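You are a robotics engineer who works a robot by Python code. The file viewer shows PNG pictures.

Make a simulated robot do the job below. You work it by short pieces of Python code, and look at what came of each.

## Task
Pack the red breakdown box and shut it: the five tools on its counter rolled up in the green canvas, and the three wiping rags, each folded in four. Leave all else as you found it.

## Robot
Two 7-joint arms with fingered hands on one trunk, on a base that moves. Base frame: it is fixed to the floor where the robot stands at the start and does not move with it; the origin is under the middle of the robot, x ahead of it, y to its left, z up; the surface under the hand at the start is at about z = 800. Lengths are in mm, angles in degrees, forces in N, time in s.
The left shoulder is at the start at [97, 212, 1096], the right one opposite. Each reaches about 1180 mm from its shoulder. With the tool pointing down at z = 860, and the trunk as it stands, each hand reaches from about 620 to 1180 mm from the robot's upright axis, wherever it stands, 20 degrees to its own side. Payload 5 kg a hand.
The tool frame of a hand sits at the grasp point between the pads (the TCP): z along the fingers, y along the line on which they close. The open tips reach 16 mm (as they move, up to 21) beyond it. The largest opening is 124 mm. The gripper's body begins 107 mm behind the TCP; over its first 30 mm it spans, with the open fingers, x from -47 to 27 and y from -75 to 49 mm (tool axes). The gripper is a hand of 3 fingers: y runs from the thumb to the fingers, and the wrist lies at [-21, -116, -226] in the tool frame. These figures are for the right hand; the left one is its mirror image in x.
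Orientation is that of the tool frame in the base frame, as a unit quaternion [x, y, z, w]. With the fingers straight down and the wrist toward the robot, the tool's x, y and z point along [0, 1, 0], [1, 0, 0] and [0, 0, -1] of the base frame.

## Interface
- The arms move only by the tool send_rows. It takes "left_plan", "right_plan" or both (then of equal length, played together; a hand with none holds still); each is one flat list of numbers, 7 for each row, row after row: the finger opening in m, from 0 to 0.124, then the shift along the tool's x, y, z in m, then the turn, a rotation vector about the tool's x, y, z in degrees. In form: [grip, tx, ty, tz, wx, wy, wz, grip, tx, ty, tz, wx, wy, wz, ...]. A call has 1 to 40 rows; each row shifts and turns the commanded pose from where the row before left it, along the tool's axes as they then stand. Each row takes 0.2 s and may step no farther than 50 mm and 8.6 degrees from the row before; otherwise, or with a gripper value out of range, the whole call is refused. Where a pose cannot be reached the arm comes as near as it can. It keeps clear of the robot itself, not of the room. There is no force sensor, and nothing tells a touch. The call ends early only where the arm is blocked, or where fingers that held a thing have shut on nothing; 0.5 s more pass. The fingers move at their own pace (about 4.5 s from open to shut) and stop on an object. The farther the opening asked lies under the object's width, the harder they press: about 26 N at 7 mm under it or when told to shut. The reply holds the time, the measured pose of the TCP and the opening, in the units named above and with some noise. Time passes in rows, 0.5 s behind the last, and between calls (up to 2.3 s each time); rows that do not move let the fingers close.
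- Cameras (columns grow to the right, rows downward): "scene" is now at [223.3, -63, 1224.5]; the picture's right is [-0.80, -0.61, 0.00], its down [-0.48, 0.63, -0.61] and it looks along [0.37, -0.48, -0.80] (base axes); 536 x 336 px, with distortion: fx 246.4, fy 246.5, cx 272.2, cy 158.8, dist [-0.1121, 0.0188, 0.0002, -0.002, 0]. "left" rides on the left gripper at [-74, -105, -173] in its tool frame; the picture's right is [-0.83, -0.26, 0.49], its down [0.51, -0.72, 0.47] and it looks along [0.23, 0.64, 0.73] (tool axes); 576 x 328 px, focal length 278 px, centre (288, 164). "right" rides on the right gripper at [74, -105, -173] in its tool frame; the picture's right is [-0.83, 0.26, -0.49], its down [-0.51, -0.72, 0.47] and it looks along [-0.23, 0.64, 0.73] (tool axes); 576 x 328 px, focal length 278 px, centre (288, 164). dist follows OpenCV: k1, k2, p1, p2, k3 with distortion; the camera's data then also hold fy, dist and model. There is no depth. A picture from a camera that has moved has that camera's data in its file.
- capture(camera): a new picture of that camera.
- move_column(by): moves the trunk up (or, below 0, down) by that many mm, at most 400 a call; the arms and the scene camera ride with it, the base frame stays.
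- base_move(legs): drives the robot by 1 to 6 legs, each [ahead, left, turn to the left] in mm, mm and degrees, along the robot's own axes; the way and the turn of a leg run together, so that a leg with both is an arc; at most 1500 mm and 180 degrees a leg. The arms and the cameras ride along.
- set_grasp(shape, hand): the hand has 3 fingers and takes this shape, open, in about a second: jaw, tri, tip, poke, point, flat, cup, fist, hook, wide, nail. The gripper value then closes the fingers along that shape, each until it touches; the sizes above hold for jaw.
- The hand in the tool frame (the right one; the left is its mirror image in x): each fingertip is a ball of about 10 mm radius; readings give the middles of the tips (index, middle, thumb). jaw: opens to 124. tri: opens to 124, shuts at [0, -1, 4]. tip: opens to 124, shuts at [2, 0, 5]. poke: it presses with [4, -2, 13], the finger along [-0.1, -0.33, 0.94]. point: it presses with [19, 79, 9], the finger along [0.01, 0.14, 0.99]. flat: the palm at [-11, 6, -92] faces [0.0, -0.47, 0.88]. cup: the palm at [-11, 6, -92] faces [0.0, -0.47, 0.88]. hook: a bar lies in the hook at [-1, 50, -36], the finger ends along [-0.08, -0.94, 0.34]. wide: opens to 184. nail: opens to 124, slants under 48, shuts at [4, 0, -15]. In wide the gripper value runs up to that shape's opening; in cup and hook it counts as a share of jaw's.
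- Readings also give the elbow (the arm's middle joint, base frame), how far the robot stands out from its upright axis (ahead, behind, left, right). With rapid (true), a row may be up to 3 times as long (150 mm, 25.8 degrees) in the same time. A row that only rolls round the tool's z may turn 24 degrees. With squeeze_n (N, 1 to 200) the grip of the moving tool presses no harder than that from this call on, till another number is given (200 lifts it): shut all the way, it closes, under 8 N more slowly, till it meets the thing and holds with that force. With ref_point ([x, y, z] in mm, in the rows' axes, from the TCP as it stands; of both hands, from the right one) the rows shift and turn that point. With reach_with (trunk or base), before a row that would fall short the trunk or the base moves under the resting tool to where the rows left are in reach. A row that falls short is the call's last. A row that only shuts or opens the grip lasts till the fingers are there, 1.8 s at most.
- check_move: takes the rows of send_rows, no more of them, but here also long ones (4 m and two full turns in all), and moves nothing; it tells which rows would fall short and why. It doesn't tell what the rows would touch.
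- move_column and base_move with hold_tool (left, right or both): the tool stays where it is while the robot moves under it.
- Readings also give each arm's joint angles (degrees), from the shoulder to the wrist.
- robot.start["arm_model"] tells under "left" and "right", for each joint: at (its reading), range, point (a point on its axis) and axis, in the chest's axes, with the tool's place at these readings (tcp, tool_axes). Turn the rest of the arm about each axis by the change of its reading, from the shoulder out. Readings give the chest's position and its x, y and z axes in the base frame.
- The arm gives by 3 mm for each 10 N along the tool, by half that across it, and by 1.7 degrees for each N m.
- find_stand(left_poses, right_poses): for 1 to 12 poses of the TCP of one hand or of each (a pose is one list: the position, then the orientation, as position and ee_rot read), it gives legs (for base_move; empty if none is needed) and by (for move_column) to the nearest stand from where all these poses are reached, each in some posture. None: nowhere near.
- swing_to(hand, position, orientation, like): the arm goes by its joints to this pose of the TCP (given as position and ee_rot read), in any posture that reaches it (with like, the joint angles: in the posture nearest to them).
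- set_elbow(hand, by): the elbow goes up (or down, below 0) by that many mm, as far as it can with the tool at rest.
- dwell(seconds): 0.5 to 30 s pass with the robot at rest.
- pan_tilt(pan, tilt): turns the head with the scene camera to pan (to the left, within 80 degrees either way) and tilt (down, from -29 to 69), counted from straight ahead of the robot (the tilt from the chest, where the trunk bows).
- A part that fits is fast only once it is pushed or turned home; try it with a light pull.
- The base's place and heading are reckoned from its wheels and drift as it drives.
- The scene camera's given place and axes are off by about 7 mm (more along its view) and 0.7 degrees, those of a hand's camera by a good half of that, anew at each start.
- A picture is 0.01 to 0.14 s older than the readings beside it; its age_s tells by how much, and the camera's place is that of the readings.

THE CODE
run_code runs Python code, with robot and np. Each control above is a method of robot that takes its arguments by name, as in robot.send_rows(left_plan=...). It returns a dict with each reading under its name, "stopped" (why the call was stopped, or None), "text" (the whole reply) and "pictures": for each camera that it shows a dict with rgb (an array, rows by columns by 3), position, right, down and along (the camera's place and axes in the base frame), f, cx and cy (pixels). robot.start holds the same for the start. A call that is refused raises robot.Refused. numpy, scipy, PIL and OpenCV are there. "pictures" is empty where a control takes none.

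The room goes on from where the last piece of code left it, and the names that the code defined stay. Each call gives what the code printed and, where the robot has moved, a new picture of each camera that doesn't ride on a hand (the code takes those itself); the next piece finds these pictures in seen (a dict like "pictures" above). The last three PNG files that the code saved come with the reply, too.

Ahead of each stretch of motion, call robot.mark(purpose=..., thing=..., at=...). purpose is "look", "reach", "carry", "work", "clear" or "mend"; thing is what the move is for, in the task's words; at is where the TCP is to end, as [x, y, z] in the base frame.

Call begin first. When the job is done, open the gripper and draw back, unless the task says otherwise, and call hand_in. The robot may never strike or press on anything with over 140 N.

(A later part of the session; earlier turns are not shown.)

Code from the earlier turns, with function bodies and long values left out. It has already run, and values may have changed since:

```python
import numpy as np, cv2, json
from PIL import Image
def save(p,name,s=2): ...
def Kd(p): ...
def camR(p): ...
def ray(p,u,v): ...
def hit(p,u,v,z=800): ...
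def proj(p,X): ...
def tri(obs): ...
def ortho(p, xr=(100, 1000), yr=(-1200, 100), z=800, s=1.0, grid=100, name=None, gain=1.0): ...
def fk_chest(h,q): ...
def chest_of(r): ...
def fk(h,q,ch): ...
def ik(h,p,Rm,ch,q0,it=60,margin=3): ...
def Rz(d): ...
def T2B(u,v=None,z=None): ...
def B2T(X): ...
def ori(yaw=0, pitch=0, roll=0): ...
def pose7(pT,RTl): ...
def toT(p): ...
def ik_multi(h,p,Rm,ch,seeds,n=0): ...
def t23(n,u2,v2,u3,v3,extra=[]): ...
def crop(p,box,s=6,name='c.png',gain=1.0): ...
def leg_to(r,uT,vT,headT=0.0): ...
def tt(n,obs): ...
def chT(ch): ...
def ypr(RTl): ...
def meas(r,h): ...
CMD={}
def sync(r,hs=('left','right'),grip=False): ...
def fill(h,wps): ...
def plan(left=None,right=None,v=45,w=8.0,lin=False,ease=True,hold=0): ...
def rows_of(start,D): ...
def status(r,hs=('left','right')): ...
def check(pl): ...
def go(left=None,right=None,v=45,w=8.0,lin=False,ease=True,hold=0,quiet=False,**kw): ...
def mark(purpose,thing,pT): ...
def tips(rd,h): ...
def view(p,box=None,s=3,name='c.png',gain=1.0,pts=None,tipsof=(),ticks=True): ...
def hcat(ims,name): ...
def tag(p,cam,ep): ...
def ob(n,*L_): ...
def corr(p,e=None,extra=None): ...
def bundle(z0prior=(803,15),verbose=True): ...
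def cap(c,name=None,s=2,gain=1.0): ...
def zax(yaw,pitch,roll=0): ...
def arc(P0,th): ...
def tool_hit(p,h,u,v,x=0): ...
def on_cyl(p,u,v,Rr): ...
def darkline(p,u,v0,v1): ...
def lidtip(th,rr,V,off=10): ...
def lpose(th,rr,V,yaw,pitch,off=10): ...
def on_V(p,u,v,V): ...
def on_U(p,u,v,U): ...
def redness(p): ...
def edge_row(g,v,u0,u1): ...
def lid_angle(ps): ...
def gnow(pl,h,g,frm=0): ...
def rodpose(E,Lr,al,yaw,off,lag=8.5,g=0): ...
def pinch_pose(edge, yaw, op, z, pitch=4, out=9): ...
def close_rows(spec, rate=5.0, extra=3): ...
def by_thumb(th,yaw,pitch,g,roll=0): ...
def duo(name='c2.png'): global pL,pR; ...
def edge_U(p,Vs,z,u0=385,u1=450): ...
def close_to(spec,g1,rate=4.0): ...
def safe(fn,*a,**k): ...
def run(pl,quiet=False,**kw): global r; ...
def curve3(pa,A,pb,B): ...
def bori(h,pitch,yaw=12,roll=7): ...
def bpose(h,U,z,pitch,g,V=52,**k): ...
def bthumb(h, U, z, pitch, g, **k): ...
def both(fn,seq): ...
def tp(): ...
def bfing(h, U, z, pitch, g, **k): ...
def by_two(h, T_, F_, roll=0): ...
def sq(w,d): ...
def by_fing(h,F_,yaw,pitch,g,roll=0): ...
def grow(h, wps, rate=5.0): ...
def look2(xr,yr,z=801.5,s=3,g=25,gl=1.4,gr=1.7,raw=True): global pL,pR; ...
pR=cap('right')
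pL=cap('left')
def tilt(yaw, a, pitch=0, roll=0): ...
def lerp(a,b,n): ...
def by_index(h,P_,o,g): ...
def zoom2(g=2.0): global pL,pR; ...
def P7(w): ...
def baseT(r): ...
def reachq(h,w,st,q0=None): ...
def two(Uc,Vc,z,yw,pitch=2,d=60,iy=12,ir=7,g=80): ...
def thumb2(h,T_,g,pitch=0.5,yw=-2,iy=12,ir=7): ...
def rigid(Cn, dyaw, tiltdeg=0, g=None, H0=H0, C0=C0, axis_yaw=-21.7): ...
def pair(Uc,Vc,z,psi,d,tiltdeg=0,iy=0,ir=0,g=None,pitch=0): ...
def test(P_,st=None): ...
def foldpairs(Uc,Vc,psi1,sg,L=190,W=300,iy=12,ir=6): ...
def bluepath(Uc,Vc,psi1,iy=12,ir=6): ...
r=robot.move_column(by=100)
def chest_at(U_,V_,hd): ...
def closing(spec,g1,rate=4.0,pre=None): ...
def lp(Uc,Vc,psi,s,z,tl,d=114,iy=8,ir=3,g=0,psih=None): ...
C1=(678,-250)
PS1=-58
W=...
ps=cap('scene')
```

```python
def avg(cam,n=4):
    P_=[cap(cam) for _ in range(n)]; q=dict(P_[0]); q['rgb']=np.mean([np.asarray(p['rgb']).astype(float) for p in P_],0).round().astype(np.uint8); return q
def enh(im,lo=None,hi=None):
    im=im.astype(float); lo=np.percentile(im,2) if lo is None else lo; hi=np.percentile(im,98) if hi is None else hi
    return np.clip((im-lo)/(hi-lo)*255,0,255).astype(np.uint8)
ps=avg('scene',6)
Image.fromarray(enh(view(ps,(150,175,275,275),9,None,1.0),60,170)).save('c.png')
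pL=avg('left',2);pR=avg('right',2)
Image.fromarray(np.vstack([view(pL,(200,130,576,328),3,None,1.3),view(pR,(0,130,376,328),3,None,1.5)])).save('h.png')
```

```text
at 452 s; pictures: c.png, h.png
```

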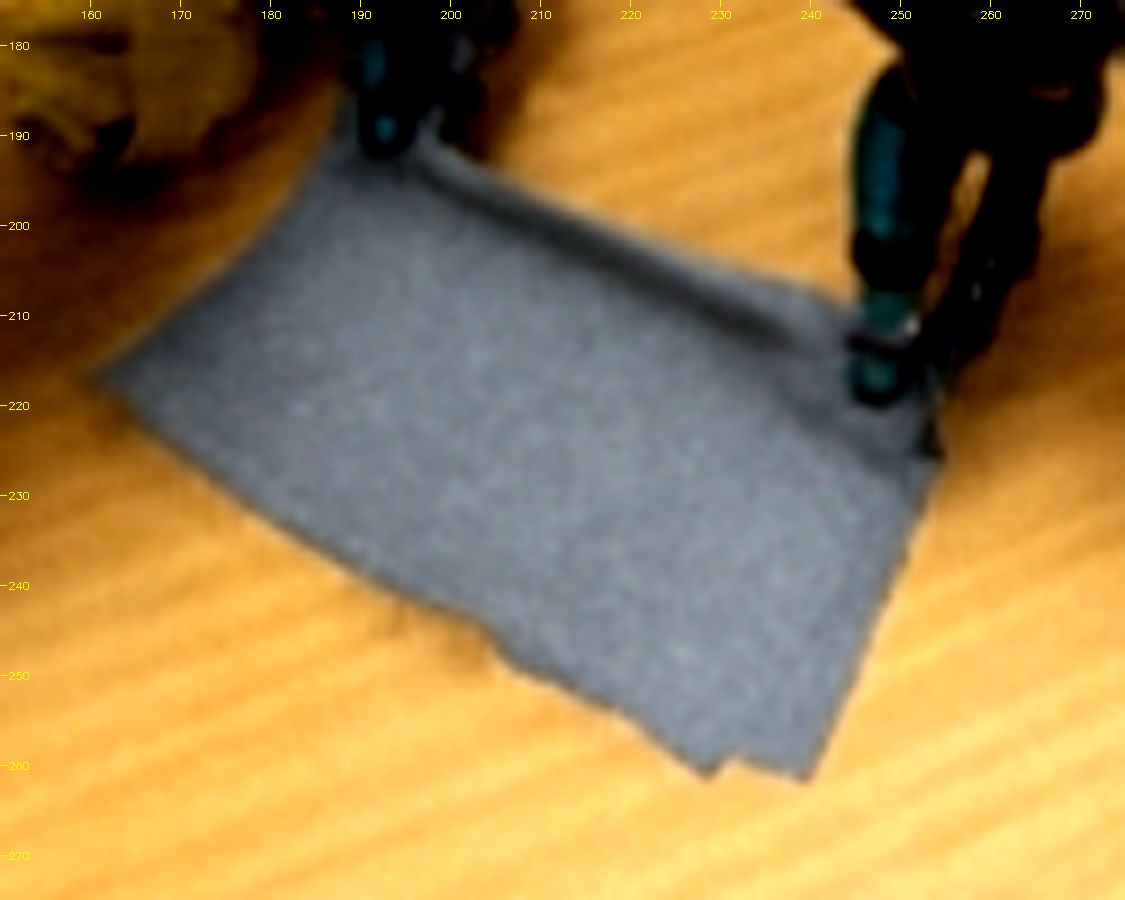

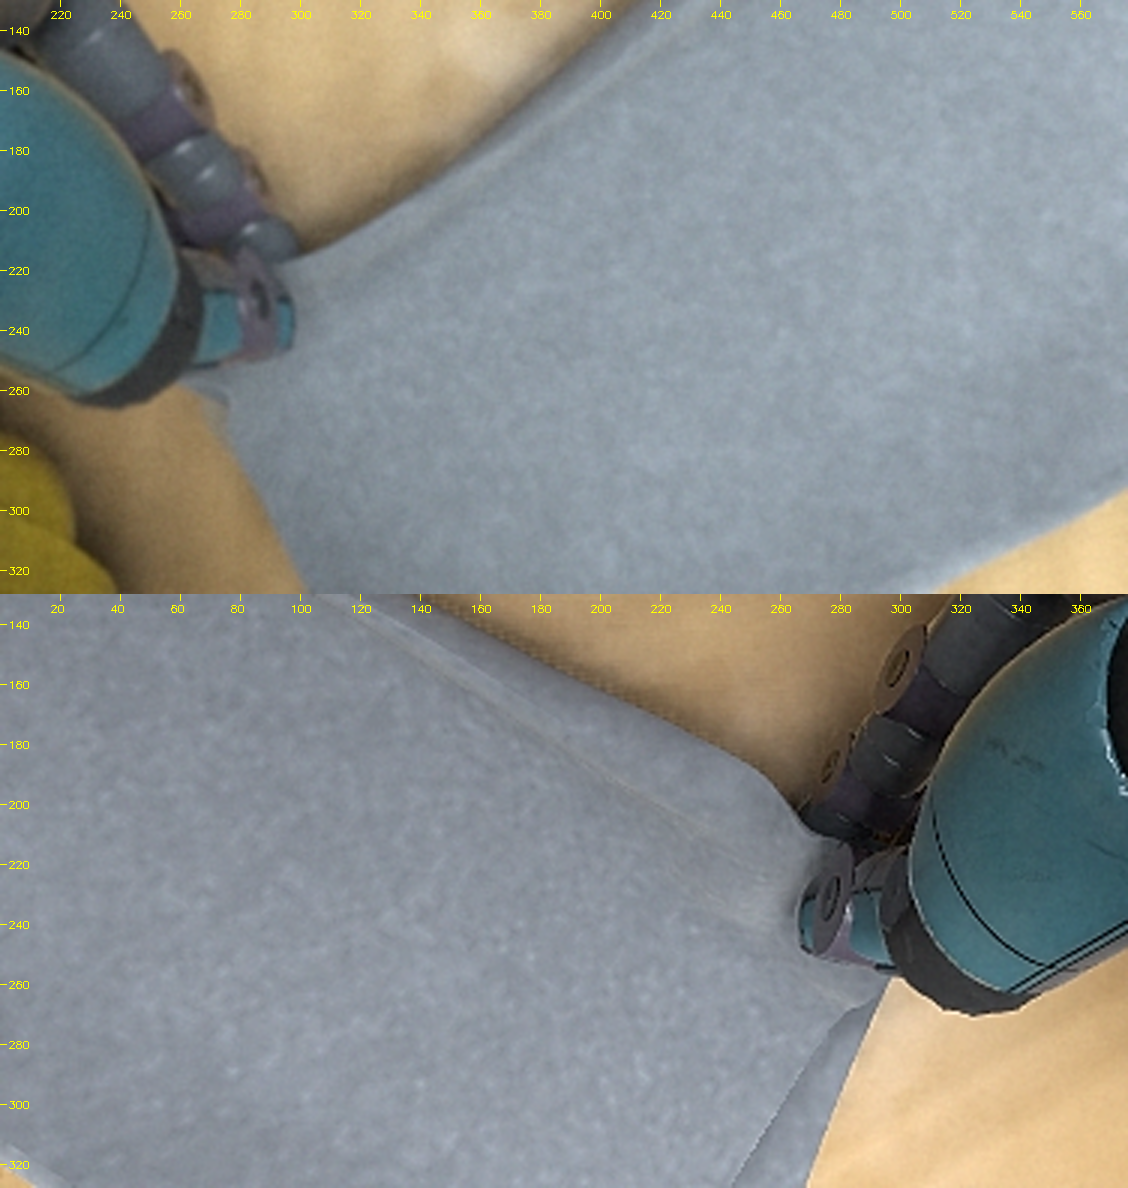

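```python
Wu=[lp(*C1,PS1,15,905,-26),lp(*C1,PS1,-55,965,-20),lp(*C1,PS1,-85,1000,-18)]
for w in Wu: print(np.round(w['left'][:6]),np.round(w['right'][:6]),test(w))
pl=plan(left=[w['left'] for w in Wu],right=[w['right'] for w in Wu],v=25,w=5); res=check(pl)
```

```text
[ 783. -202.  909.  -64.  -26.   -6.] [ 589. -323.  905.  -52.  -26.    6.]   l J4 84 J6 -64 J7 -3 e0,0 elbV 184  r J4 114 J6 -89 J7 114 e0,0 elbV -719
[ 746. -143.  969.  -65.  -20.   -6.] [ 552. -264.  965.  -51.  -20.    6.]   l J4 100 J6 -62 J7 -2 e0,0 elbV 279  r J4 123 J6 -103 J7 123 e0,0 elbV -681
[ 730. -118. 1004.  -65.  -18.   -5.] [ 536. -238. 1000.  -51.  -18.    5.]   l J4 105 J6 -62 J7 -2 e0,0 elbV 315  r J4 125 J6 -110 J7 127 e0,0 elbV -657
check(11 rows): every row is in reach
left fingertips at the last pose, as now bent (base frame): [[629.0, -379.0, 996.0], [652.0, -374.0, 996.0], [637.0, -363.0, 1002.0]]
right fingertips at the last pose, as now bent (base frame): [[422.0, -416.0, 993.0], [398.0, -422.0, 991.0], [407.0, -403.0, 999.0]]
at 455 s; pictures: scene
```

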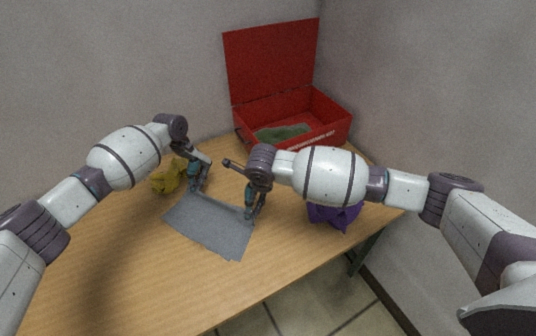

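```python
mark('mend','blue wiping rag',Wu[-1]['right'])
safe(run,pl); tp()
look2(None,None)
ps=cap('scene'); Image.fromarray(enh(view(ps,(120,160,280,290),7,None,1.0),40,200)).save('c.png')
```

```text
left at [730.3, -117.6, 1001.8, -65.0, -18.2, -5.2, 0.0] err [0.7, -0.0, -2.2, -0.3, -0.3, 0.1] q [62, 55, -58, 105, 78, -78, -4] elb [507.0, 304.0, 1213.0]
right at [536.0, -239.1, 997.5, -51.4, -18.0, 5.6, 0.0] err [-0.3, -0.8, -2.5, -0.1, -0.1, 0.3] q [72, 25, -83, 126, 50, -108, 129] elb [372.0, -662.0, 1183.0]
[[724.0, -125.0, 995.0], [743.0, -111.0, 995.0], [725.0, -106.0, 1002.0]] [[544.0, -235.0, 992.0], [524.0, -248.0, 991.0], [526.0, -227.0, 999.0]] 0.0 0.0
at 460 s; pictures: scene, h.png, c.png
```

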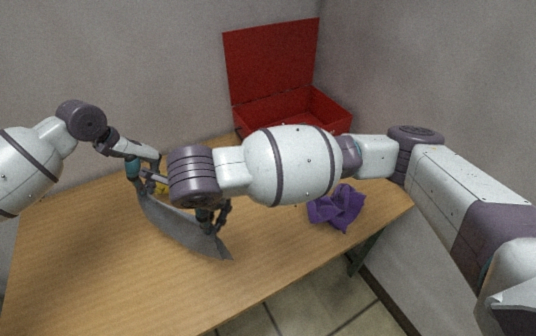

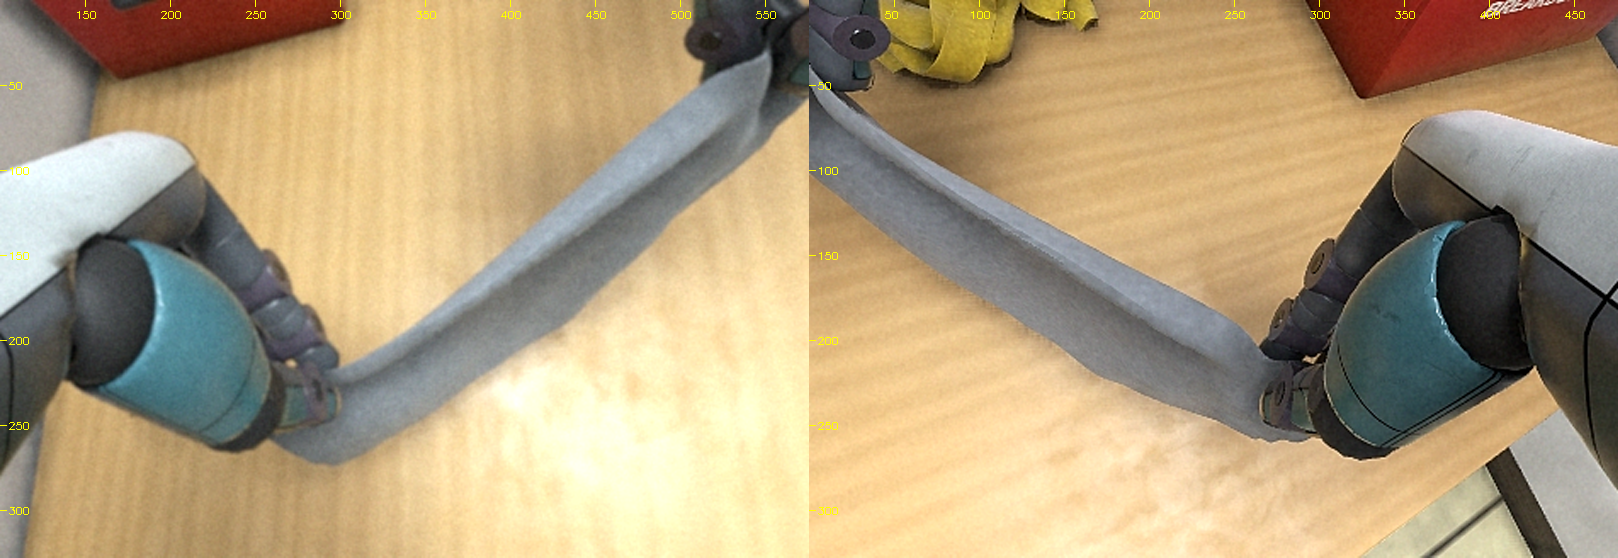

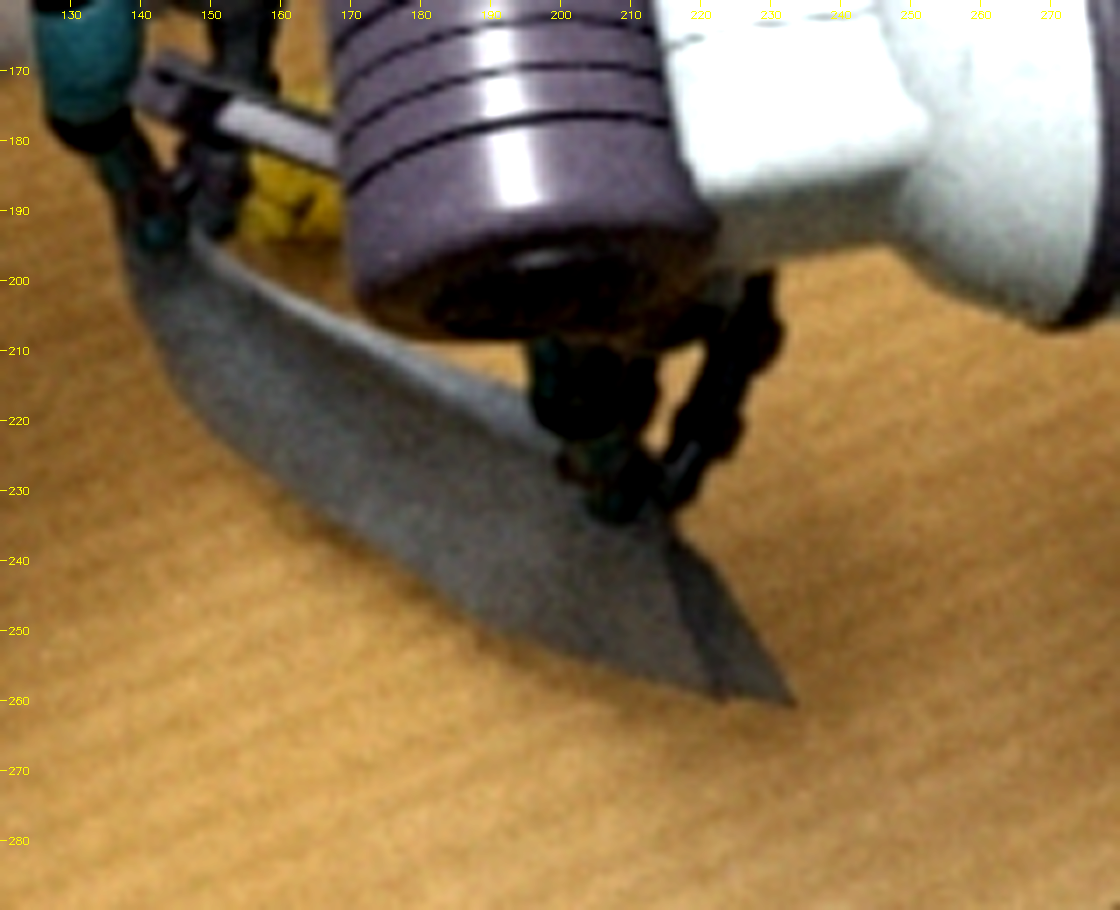

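```python
Wd=[lp(*C1,PS1,-70,962,-19),lp(*C1,PS1,-28,926,-22),lp(*C1,PS1,28,880,-26),lp(*C1,PS1,76,832,-30)]
mark('work','blue wiping rag',Wd[-1]['right'])
safe(go,left=[w['left'] for w in Wd],right=[w['right'] for w in Wd],v=[20,20,20,16],w=4.5,quiet=True)
mark('clear','blue wiping rag',lp(*C1,PS1,112,885,-8)['right'])
Wo=[lp(*C1,PS1,78,833,-30,g=14),lp(*C1,PS1,84,836,-28,g=26),lp(*C1,PS1,104,850,-18,g=38),lp(*C1,PS1,112,885,-8,g=50)]
safe(run,{h:np.array([*lerp(CMD[h],Wo[0][h],2),*lerp(Wo[0][h],Wo[1][h],3),*lerp(Wo[1][h],Wo[2][h],3),*lerp(Wo[2][h],Wo[3][h],3)]) for h in ('left','right')}); tp()
look2(None,None)
ps=avg('scene',3); ortho(ps,(450,920),(-520,-20),z=803,s=1.8,grid=50,name='o.png',gain=1.2)
```

```text
left at [834.1, -284.4, 886.7, -65.5, -7.9, -4.3, 47.9] err [0.1, 0.1, -2.3, -0.0, 0.0, -0.2] q [62, 34, -61, 79, 70, -62, -12] elb [553.0, 149.0, 1142.0]
right at [640.6, -405.7, 882.8, -50.5, -7.9, 4.5, 47.9] err [-0.0, -0.3, -2.2, -0.0, 0.1, 0.4] q [71, 36, -90, 110, 35, -90, 113] elb [308.0, -728.0, 1188.0]
[[840.0, -318.0, 878.0], [862.0, -308.0, 876.0], [820.0, -253.0, 889.0]] [[669.0, -425.0, 874.0], [651.0, -440.0, 872.0], [619.0, -378.0, 884.0]] 47.9 47.9
at 467 s; pictures: scene, h.png, o.png
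```

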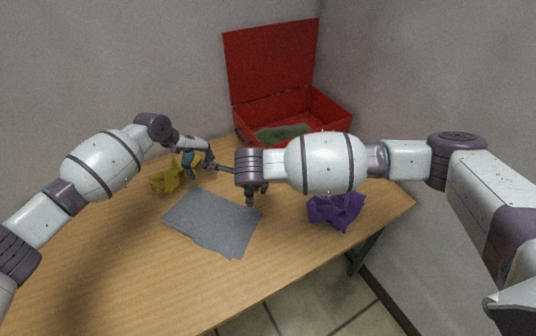

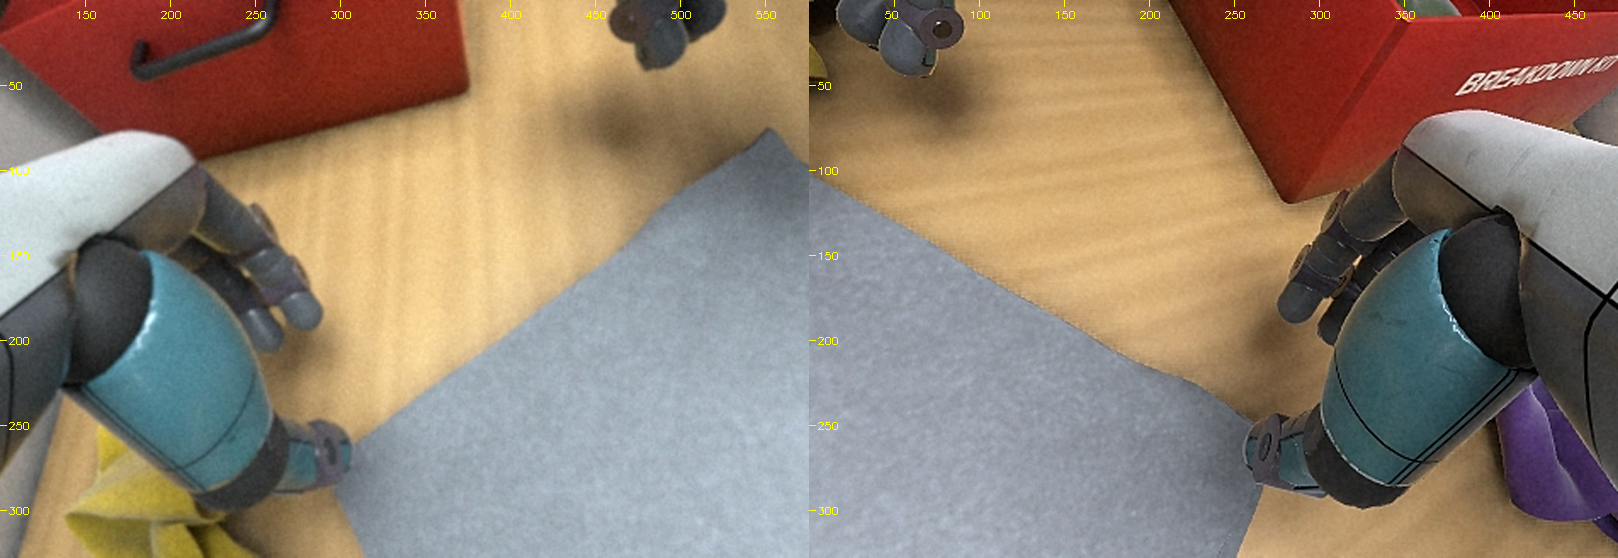

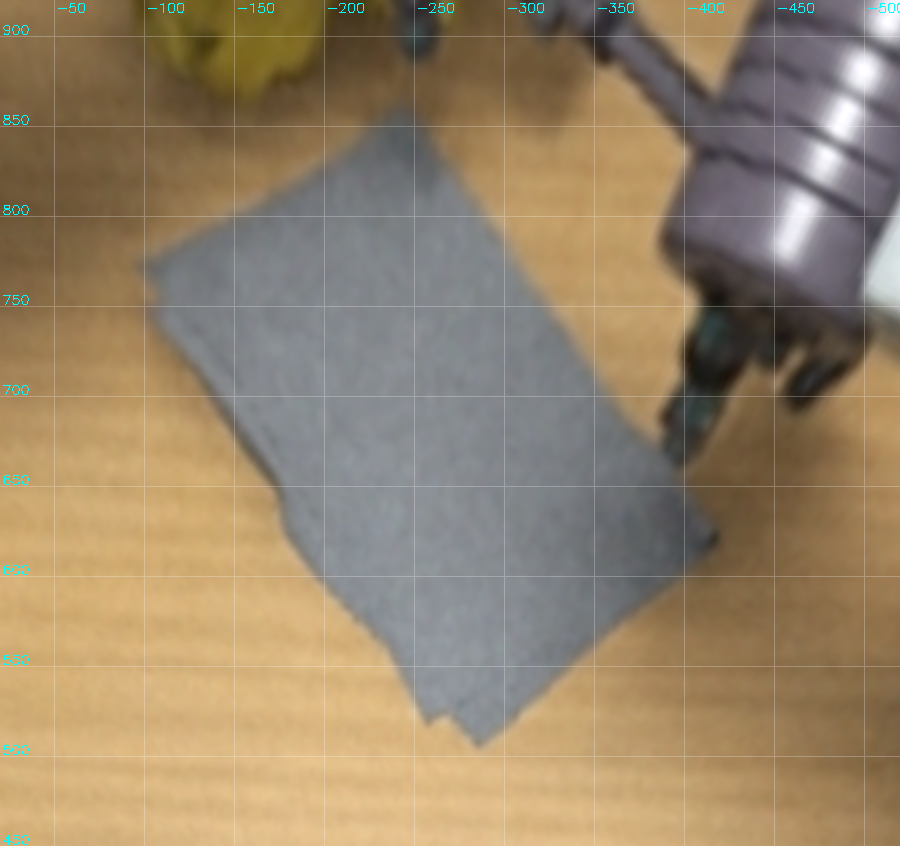

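```python
fa=hit(ps,*proj(ps,[862,-243,803])[0],808); fb=hit(ps,*proj(ps,[618,-420,803])[0],808); print(fa.round(0),fb.round(0))
Fm=(fa[:2]+fb[:2])/2; Em=np.array([635.5,-186]); dv=(Fm-Em); Ln=np.linalg.norm(dv); dv/=Ln; PS2=np.degrees(np.arctan2(dv[1],dv[0]))+90
A_=Em+30*dv; B_=Fm-24*dv; C2=(A_+B_)/2; D2=np.linalg.norm(B_-A_)/2; print(Ln,PS2,C2,D2)
W=[pair(712,-305,895,-15,88,0,9,5,66),pair(*C2,868,PS2-6,D2+4,0,9,6.3,82,0.5),pair(*C2,846,PS2,D2,0,9,6.3,86,0.5)]
for w in W: print(np.round(w['left'][:6]),np.round(w['right'][:6]),test(w))
pl=plan(left=[w['left'] for w in W],right=[w['right'] for w in W],v=40,w=7.5); res=check(pl)
if 'every row' in res['text']:
    mark('reach','blue wiping rag',[*W[-1]['right'][:2],814]); safe(run,pl); tp()
    look2((560,860),((-330,-80),(-440,-190)),z=803,s=2.2,g=25)
```

```text
[ 857. -243.  808.] [ 615. -419.  808.]
176.42775484786517 34.851096241241876 [ 687.62377252 -260.85374922] 61.21387742393261
[ 735. -220.  899.  -24.   -0.   -5.] [ 689. -390.  895.   -6.   -0.    5.]   l J4 112 J6 -57 J7 69 e0,0 elbV 280  r J4 108 J6 -59 J7 76 e0,0 elbV -752
[ 656. -204.  872.   20.    0.   -6.] [ 719. -318.  868.   38.    0.    6.]   l J4 120 J6 -95 J7 114 e0,0 elbV 239  r J4 93 J6 -27 J7 19 e0,0 elbV -707
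[ 653. -211.  850.   26.    0.   -6.] [ 723. -311.  846.   44.    0.    6.]   l J4 118 J6 -98 J7 119 e0,0 elbV 219  r J4 88 J6 -22 J7 3 e0,0 elbV -687
check(14 rows): every row is in reach
left fingertips at the last pose, as now bent (base frame): [[566.0, -439.0, 845.0], [565.0, -415.0, 842.0], [497.0, -436.0, 845.0]]
right fingertips at the last pose, as now bent (base frame): [[588.0, -531.0, 841.0], [598.0, -553.0, 838.0], [528.0, -566.0, 841.0]]
left at [652.8, -210.1, 848.7, 25.9, 0.4, -6.0, 86.5] err [0.2, 0.5, -1.3, 0.1, -0.1, 0.2] q [32, 34, -53, 117, 2, -102, 96] elb [405.0, 201.0, 1007.0]
right at [723.0, -311.1, 844.2, 43.9, 0.8, 6.3, 84.8] err [0.4, -0.0, -1.8, -0.0, 0.3, 0.1] q [88, 27, -114, 88, 86, -23, 2] elb [387.0, -691.0, 1281.0]
[[703.0, -195.0, 845.0], [693.0, -173.0, 842.0], [605.0, -234.0, 844.0]] [[755.0, -269.0, 841.0], [771.0, -286.0, 839.0], [683.0, -348.0, 840.0]] 86.5 84.8
at 471 s; pictures: scene, h.png, o.png
```

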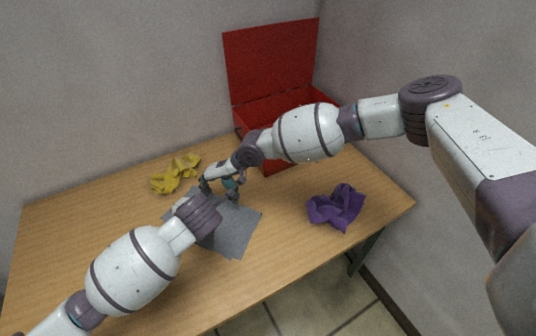

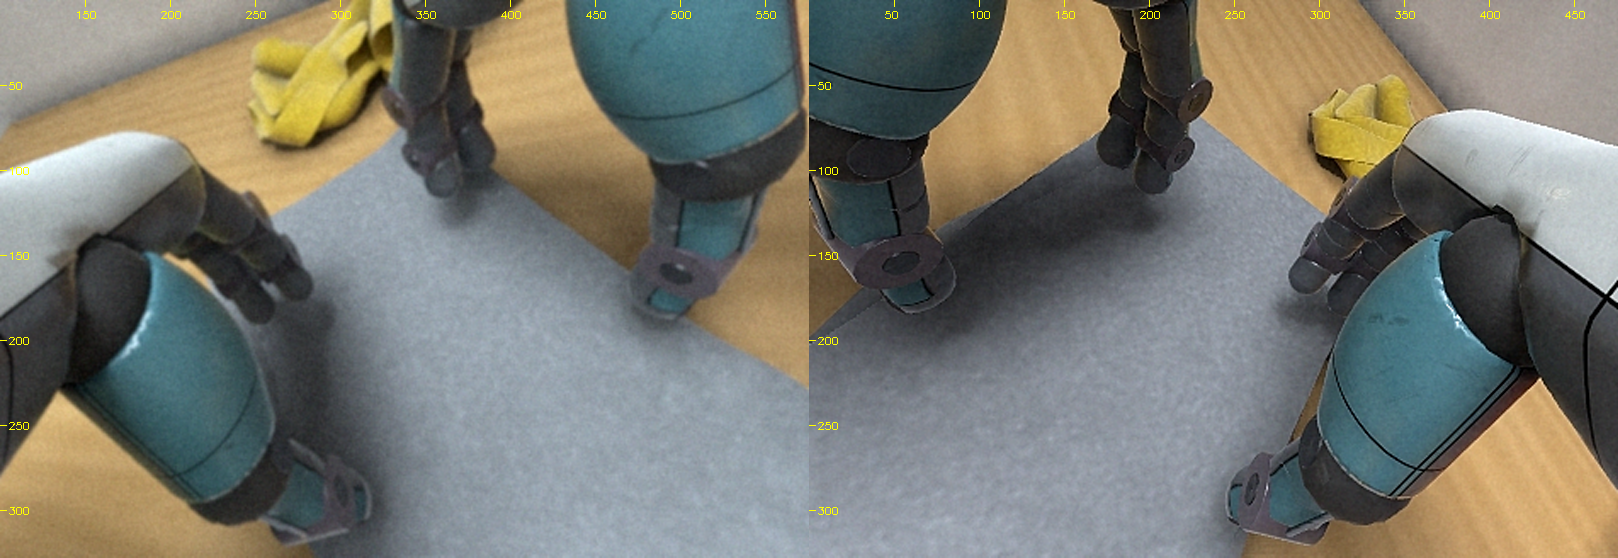

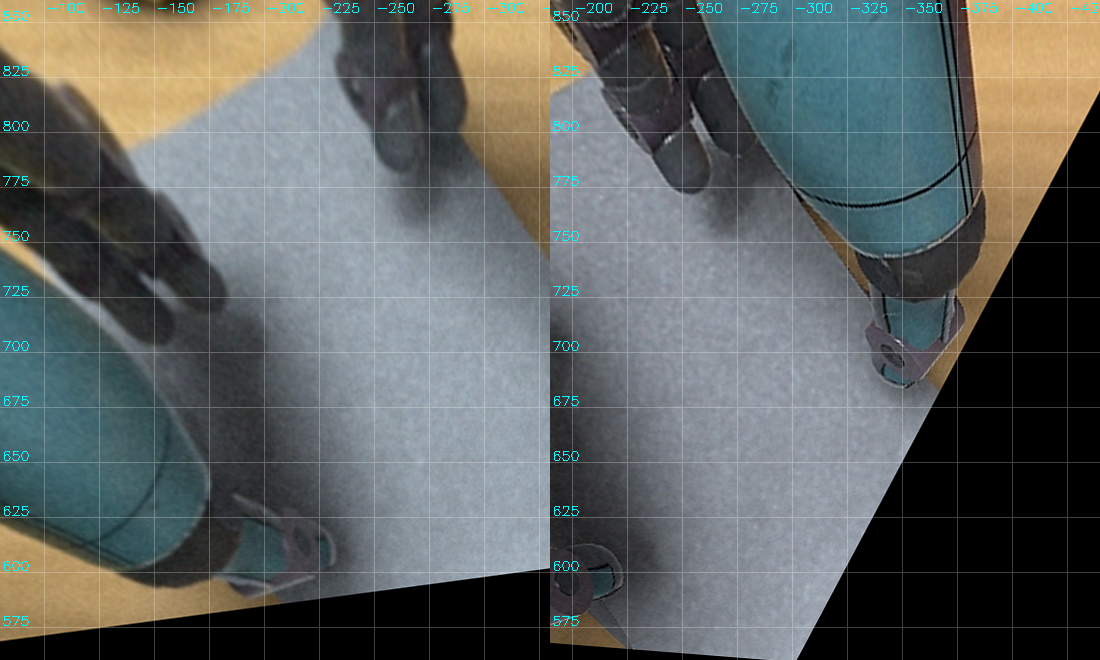

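```python
sync(r)
C2b=C2-7*dv
P_=pair(*C2b,813.5,PS2,D2,0,9,6.3,86,1.2); P_['left'][2]=819.0
go(left=[P_['left']],right=[P_['right']],v=13,hold=1); tp(); zoom2(1.6)
```

```text
left at [648.4, -205.0, 820.5, 25.7, 1.0, -6.3, 86.5] err [-0.2, -0.1, 1.5, -0.0, -0.2, -0.2] q [30, 34, -54, 116, -1, -99, 98] elb [392.0, 206.0, 1001.0]
right at [718.2, -305.1, 815.0, 43.8, 1.2, 5.9, 84.8] err [-0.4, 0.3, 1.5, -0.2, -0.0, -0.2] q [86, 26, -115, 87, 83, -21, 4] elb [389.0, -682.0, 1265.0]
[[700.0, -190.0, 818.0], [689.0, -167.0, 814.0], [601.0, -229.0, 816.0]] [[750.0, -263.0, 812.0], [767.0, -280.0, 810.0], [679.0, -342.0, 811.0]] 86.5 84.8
at 472 s; pictures: scene, h.png
```

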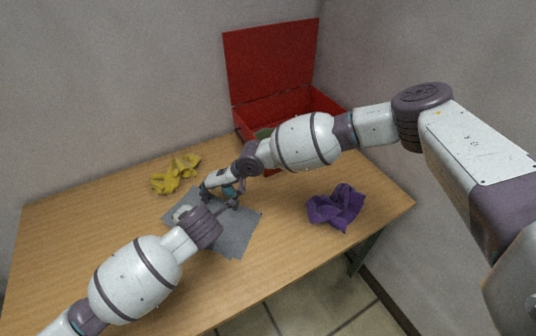

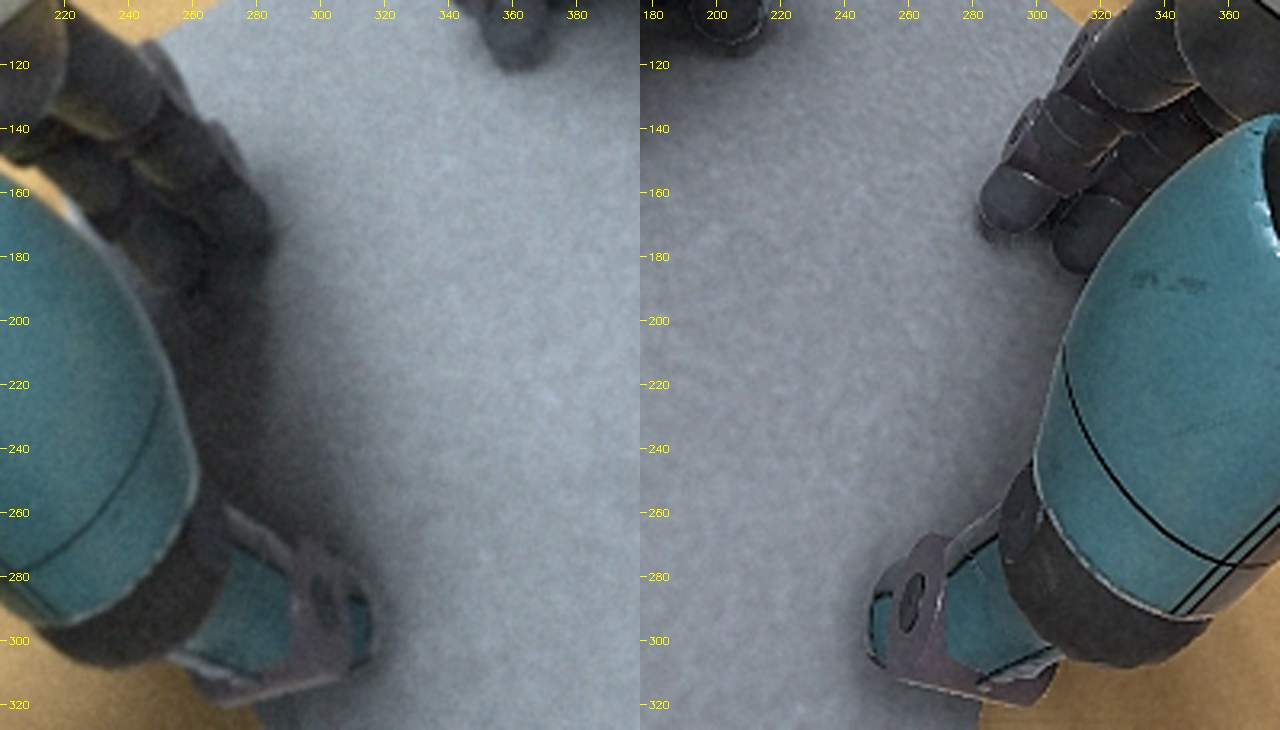

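```python
mark('work','blue wiping rag',CMD['right'])
pl={}
for h in ('left','right'):
    c=CMD[h].copy(); a=c.copy(); a[2]-=1.2; a[6]=0
    pl[h]=np.array([a,a,a])
t0=r['t']
try: run(pl)
except RuntimeError:
    for h in CMD: CMD[h][6]=0
tp(); print(r['left_fingertips'],r['right_fingertips'],r['t']-t0)
zoom2(1.6)
ps=cap('scene'); ortho(ps,(450,920),(-520,-20),z=803,s=1.8,grid=50,name='o.png',gain=1.2)
```

```text
left at [647.5, -205.4, 820.3, 25.7, 0.9, -6.4, 70.6] err [-1.2, -0.6, 2.5, -0.0, -0.3, -0.3] q [30, 34, -54, 116, -1, -99, 98] elb [392.0, 205.0, 1001.0]
right at [718.1, -304.7, 814.9, 44.0, 1.0, 5.9, 66.0] err [-0.5, 0.7, 2.6, -0.0, -0.2, -0.2] q [86, 26, -115, 87, 83, -21, 4] elb [390.0, -682.0, 1264.0]
[[690.0, -194.0, 818.0], [680.0, -173.0, 816.0], [604.0, -227.0, 817.0]] [[740.0, -271.0, 812.0], [759.0, -286.0, 810.0], [684.0, -337.0, 811.0]] 70.6 66.0
[[-7.8, 43.1, 3.6], [15.1, 43.2, 3.7], [0.2, -48.5, 2.6]] [[8.9, 38.6, 4.7], [-15.2, 42.1, 4.1], [-0.3, -47.0, 3.3]] 1.099999999999966
at 476 s; pictures: scene, h.png, o.png
```

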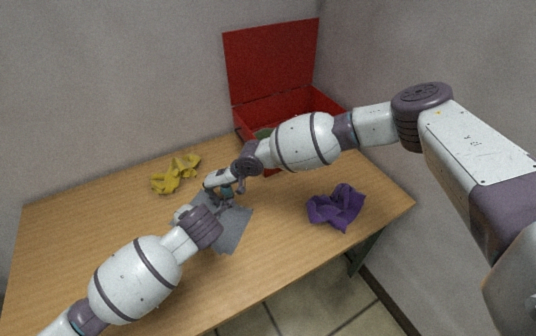

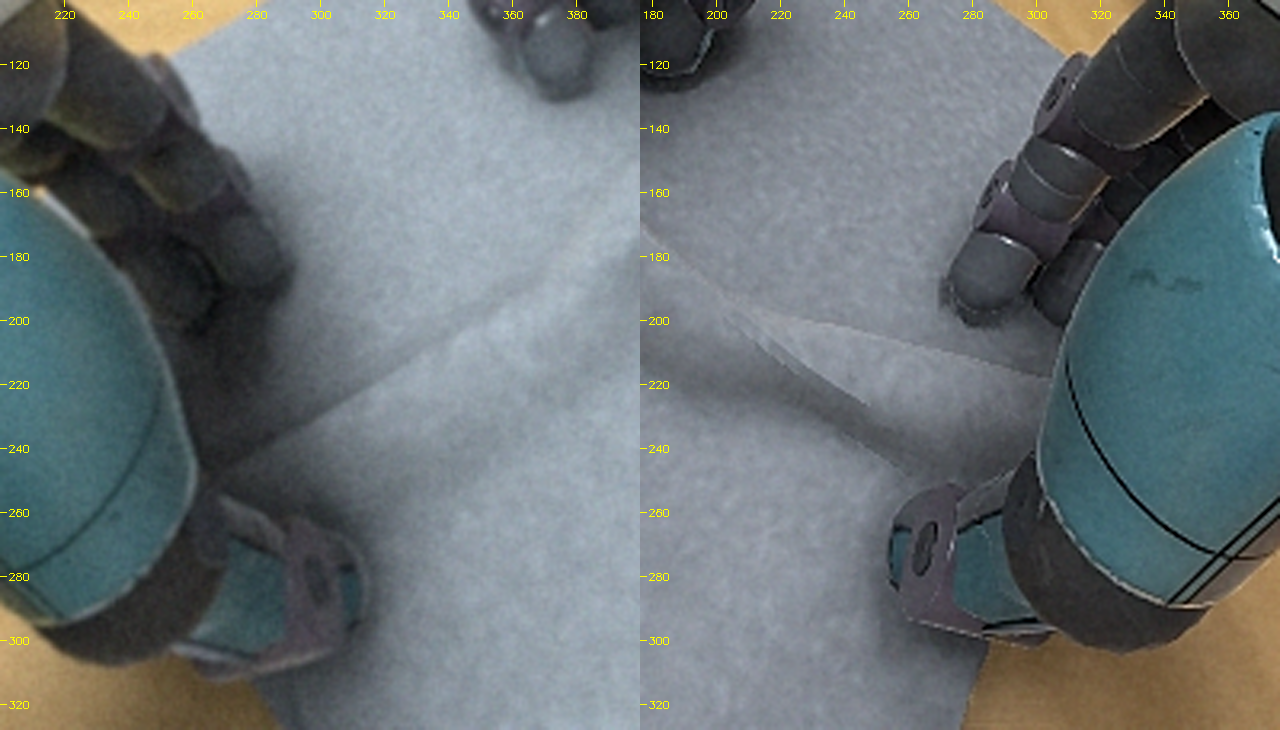

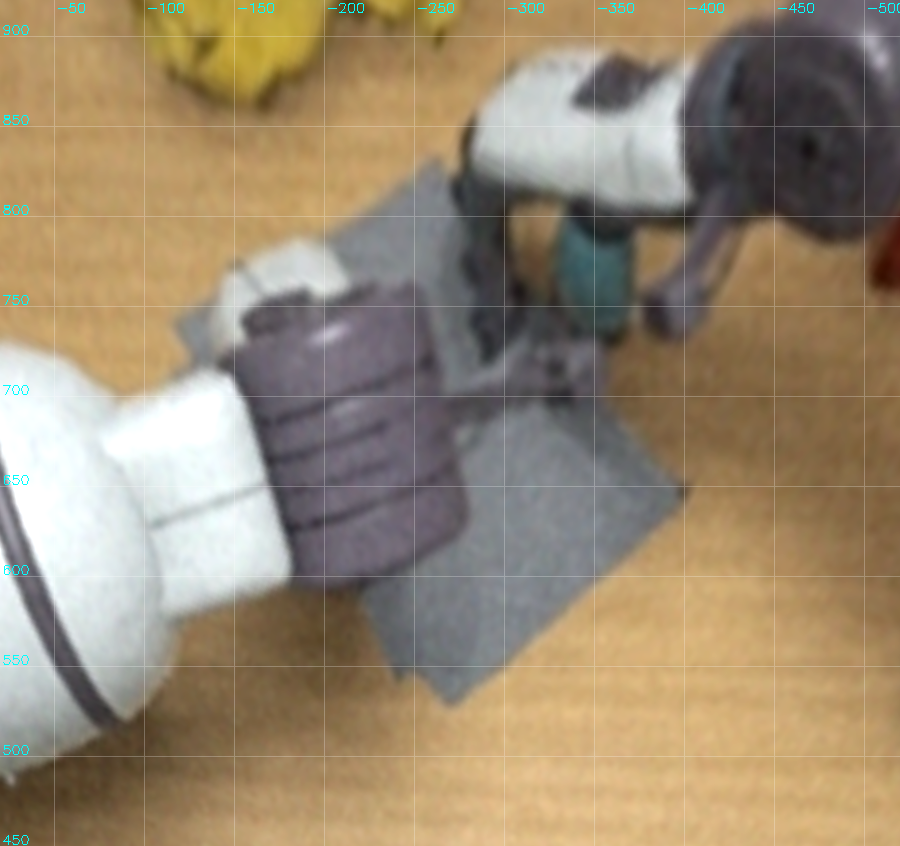

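```python
r=robot.dwell(seconds=0.5); status(r); tp(); print(r['left_fingertips'],r['right_fingertips'])
zoom2(1.6)
ps=cap('scene'); ortho(ps,(450,920),(-520,-20),z=803,s=1.8,grid=50,name='o.png',gain=1.2)
```

```text
left at [648.7, -205.9, 821.8, 25.7, 1.2, -6.5, 0.0] err [0.1, -1.0, 4.0, -0.0, 0.0, -0.4] q [30, 34, -54, 116, -1, -99, 98] elb [392.0, 205.0, 1001.0]
right at [716.8, -303.5, 815.1, 44.0, 1.2, 5.9, 0.0] err [-1.8, 1.9, 2.8, 0.0, -0.0, -0.2] q [86, 26, -115, 87, 83, -21, 4] elb [390.0, -682.0, 1264.0]
[[657.0, -214.0, 818.0], [649.0, -190.0, 816.0], [636.0, -215.0, 818.0]] [[715.0, -295.0, 811.0], [733.0, -308.0, 810.0], [710.0, -314.0, 812.0]] 0.0 0.0
[[-10.1, 4.0, 5.4], [14.7, 7.3, 4.5], [-2.1, -15.9, 4.2]] [[6.5, 4.2, 4.6], [-14.8, 8.2, 3.3], [-3.4, -12.7, 2.9]]
at 480 s; pictures: scene, h.png, o.png
```

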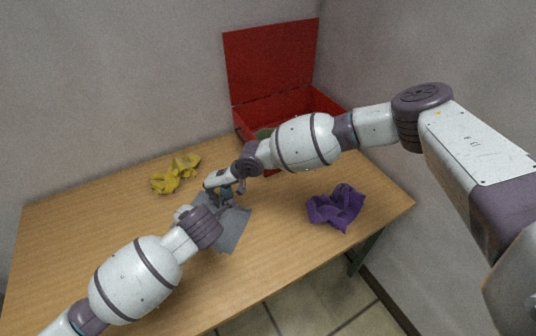

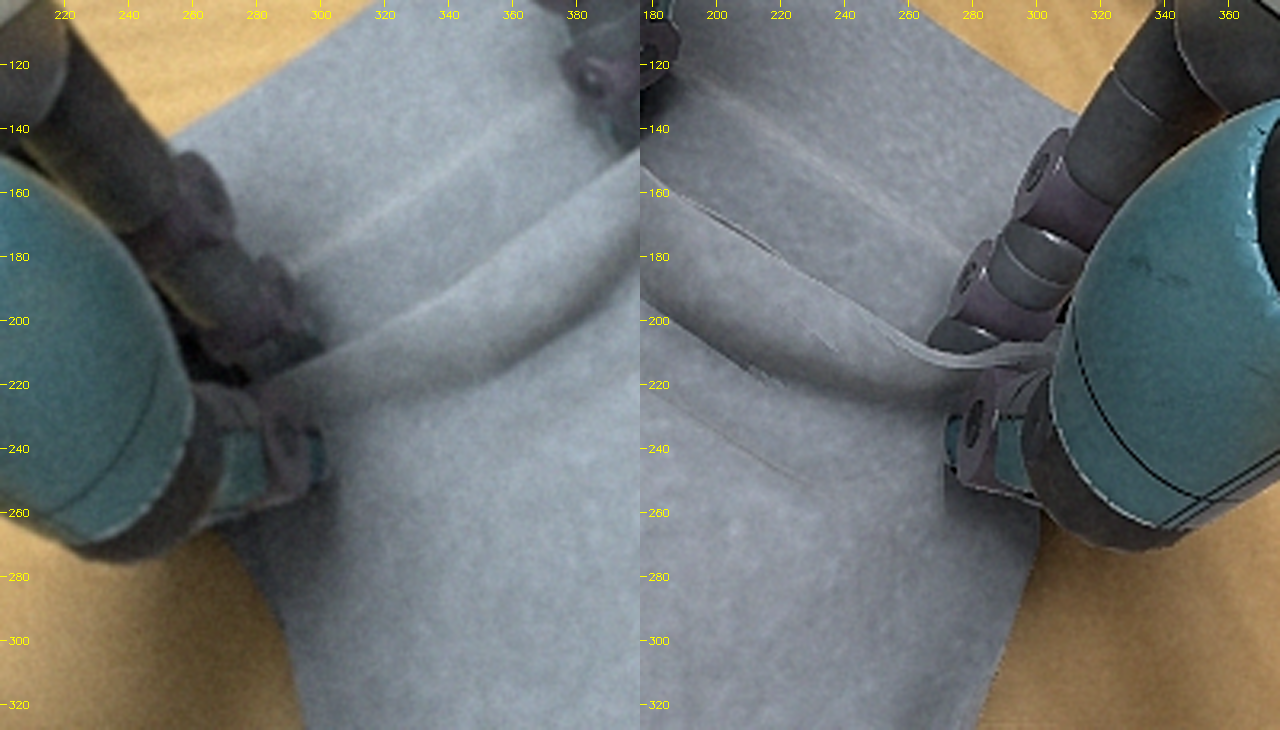

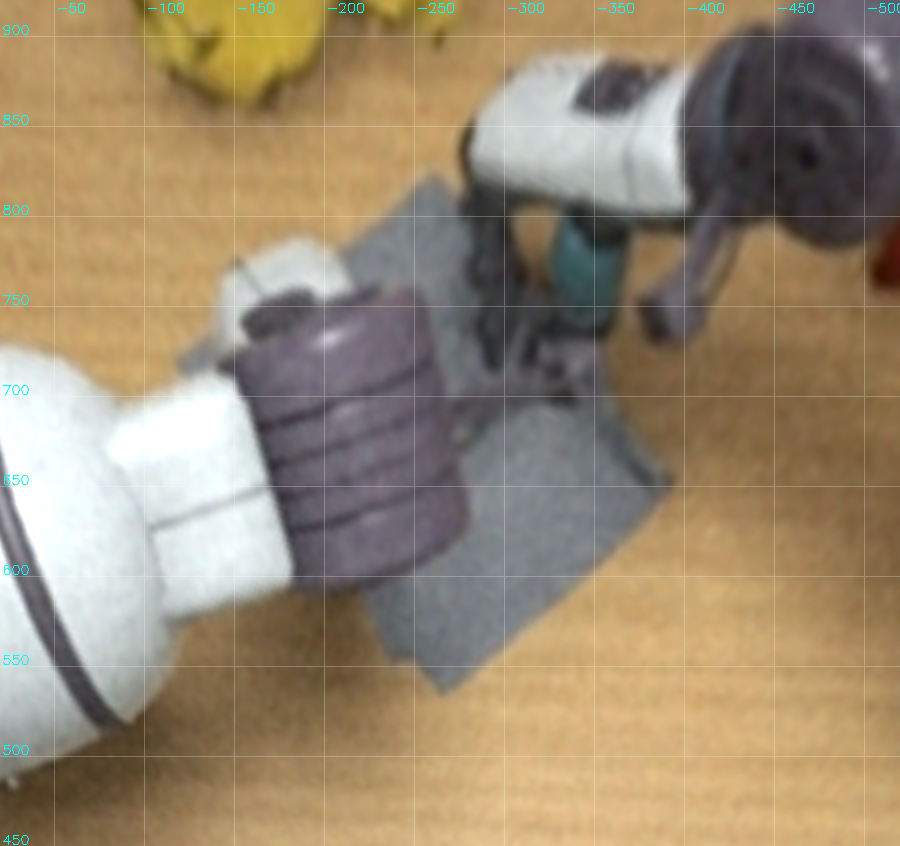

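```python
def bp(U,V,z,psi,tl,g=0,d=D2,iy=9,ir=6.3): return pair(U,V,z,psi,d,tl,iy,ir,g)
for st in [(195,-225,-17),(195,-225,-24),(200,-260,-20)]:
    print(st)
    for nm,P_ in [('in',bp(800,-637,1115,0,-5)),('s',bp(800,-637,955,0,-10)),('e',bp(920,-637,854,0,-22)),('rel',bp(950,-637,885,0,-5)),('e2',bp(920,-780,860,0,-22)),
                  ('top',bluepath(790,-270,-58)['top']),('lay',bluepath(790,-270,-58)['lay']),('sec',bluepath(790,-270,-58)['sec'])]:
        print('  %4s'%nm,test(P_,st))
Wc=[pair(*(C2b+[2,0]),880,PS2,D2,0,9,6.3,0,1),bp(690,-265,985,PS2-6,0),bp(690,-380,1115,10,0)]
for w in Wc: print(test(w))
```

```text
(195, -225, -17)
    in   l J4 96 J6 -91 J7 87 e0,0 elbV -75  r J4 97 J6 -55 J7 14 e0,0 elbV -883
     s   l J4 90 J6 -81 J7 86 e0,0 elbV -70  r J4 89 J6 -46 J7 12 e0,0 elbV -867
     e   l J4 54 J6 -66 J7 63 e0,0 elbV -134  r J4 45 J6 -58 J7 -9 e0,0 elbV -732
   rel   l J4 64 J6 -65 J7 73 e0,0 elbV -108  r J4 58 J6 -39 J7 -5 e0,0 elbV -779
    e2   l J4 14 J6 -56 J7 50 e12,2 elbV -330  r J4 20 J6 -63 J7 -32 e19,1 elbV -707
   top   l J4 107 J6 -54 J7 -4 e0,0 elbV 316  r J4 127 J6 -104 J7 119 e0,0 elbV -705
   lay   l J4 60 J6 -65 J7 -19 e0,0 elbV 37  r J4 103 J6 -73 J7 104 e0,0 elbV -774
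   sec   l J4 118 J6 -92 J7 116 e0,0 elbV 210  r J4 88 J6 -20 J7 20 e0,0 elbV -711
(195, -225, -24)
    in   l J4 101 J6 -93 J7 90 e0,0 elbV -76  r J4 92 J6 -55 J7 12 e0,0 elbV -868
     s   l J4 94 J6 -83 J7 90 e0,0 elbV -69  r J4 84 J6 -47 J7 9 e0,0 elbV -850
     e   l J4 61 J6 -66 J7 67 e0,0 elbV -118  r J4 33 J6 -60 J7 -16 e0,0 elbV -685
   rel   l J4 70 J6 -66 J7 77 e0,0 elbV -98  r J4 51 J6 -42 J7 -11 e0,0 elbV -748
    e2   l J4 22 J6 -61 J7 54 e0,0 elbV -318  r J4 20 J6 -63 J7 -32 e40,2 elbV -696
   top   l J4 111 J6 -52 J7 -2 e0,0 elbV 320  r J4 124 J6 -102 J7 115 e0,0 elbV -698
   lay   l J4 66 J6 -63 J7 -16 e0,0 elbV 53  r J4 100 J6 -74 J7 100 e0,0 elbV -756
   sec   l J4 121 J6 -93 J7 121 e0,0 elbV 206  r J4 84 J6 -19 J7 11 e0,0 elbV -692
(200, -260, -20)
    in   l J4 103 J6 -93 J7 89 e0,0 elbV -76  r J4 99 J6 -55 J7 19 e0,0 elbV -910
     s   l J4 97 J6 -82 J7 89 e0,0 elbV -69  r J4 91 J6 -47 J7 17 e0,0 elbV -893
     e   l J4 64 J6 -66 J7 66 e0,0 elbV -120  r J4 47 J6 -57 J7 -5 e0,0 elbV -758
   rel   l J4 73 J6 -66 J7 76 e0,0 elbV -99  r J4 61 J6 -39 J7 0 e0,0 elbV -805
    e2   l J4 32 J6 -63 J7 57 e0,0 elbV -300  r J4 11 J6 -65 J7 -35 e4,1 elbV -697
   top   l J4 109 J6 -53 J7 -7 e0,0 elbV 304  r J4 124 J6 -106 J7 120 e0,0 elbV -706
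   lay   l J4 66 J6 -63 J7 -18 e0,0 elbV 43  r J4 103 J6 -75 J7 105 e0,0 elbV -785
   sec   l J4 121 J6 -90 J7 119 e0,0 elbV 205  r J4 87 J6 -22 J7 23 e0,0 elbV -725
  l J4 121 J6 -101 J7 118 e0,0 elbV 225  r J4 92 J6 -25 J7 6 e0,0 elbV -698
  l J4 127 J6 -103 J7 113 e0,0 elbV 235  r J4 99 J6 -38 J7 17 e0,0 elbV -731
  l J4 122 J6 -99 J7 97 e0,0 elbV 161  r J4 109 J6 -51 J7 32 e0,0 elbV -802
at 480 s; pictures: none, as the robot has not moved
```

```python
mark('carry','blue wiping rag',Wc[-1]['right'])
pl=plan(left=[w['left'] for w in Wc],right=[w['right'] for w in Wc],v=[18,28,35],w=5); res=check(pl)
if 'every row' in res['text']:
    safe(run,pl); tp(); look2(None,None)
    ps=cap('scene'); Image.fromarray(enh(view(ps,(150,80,330,240),6,None,1.0),20,220)).save('c.png')
```

```text
check(14 rows): every row is in reach
left fingertips at the last pose, as now bent (base frame): [[516.0, -555.0, 1115.0], [528.0, -533.0, 1114.0], [500.0, -541.0, 1115.0]]
right fingertips at the last pose, as now bent (base frame): [[497.0, -657.0, 1111.0], [500.0, -679.0, 1111.0], [480.0, -668.0, 1112.0]]
left at [678.6, -320.0, 1118.7, 0.7, -0.0, -6.5, 0.0] err [-0.8, -0.2, -0.3, -0.3, -0.0, -0.2] q [56, 26, -47, 123, 24, -114, 73] elb [539.0, 95.0, 1098.0]
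right at [700.3, -440.5, 1115.4, 19.0, 0.3, 6.1, 0.0] err [-0.3, -0.2, 0.4, 0.0, 0.3, -0.2] q [110, 46, -110, 109, 79, -41, 36] elb [270.0, -794.0, 1437.0]
[[684.0, -331.0, 1114.0], [682.0, -305.0, 1116.0], [665.0, -321.0, 1116.0]] [[702.0, -433.0, 1112.0], [713.0, -451.0, 1111.0], [690.0, -448.0, 1113.0]] 0.0 0.0
at 486 s; pictures: scene, h.png, c.png
```

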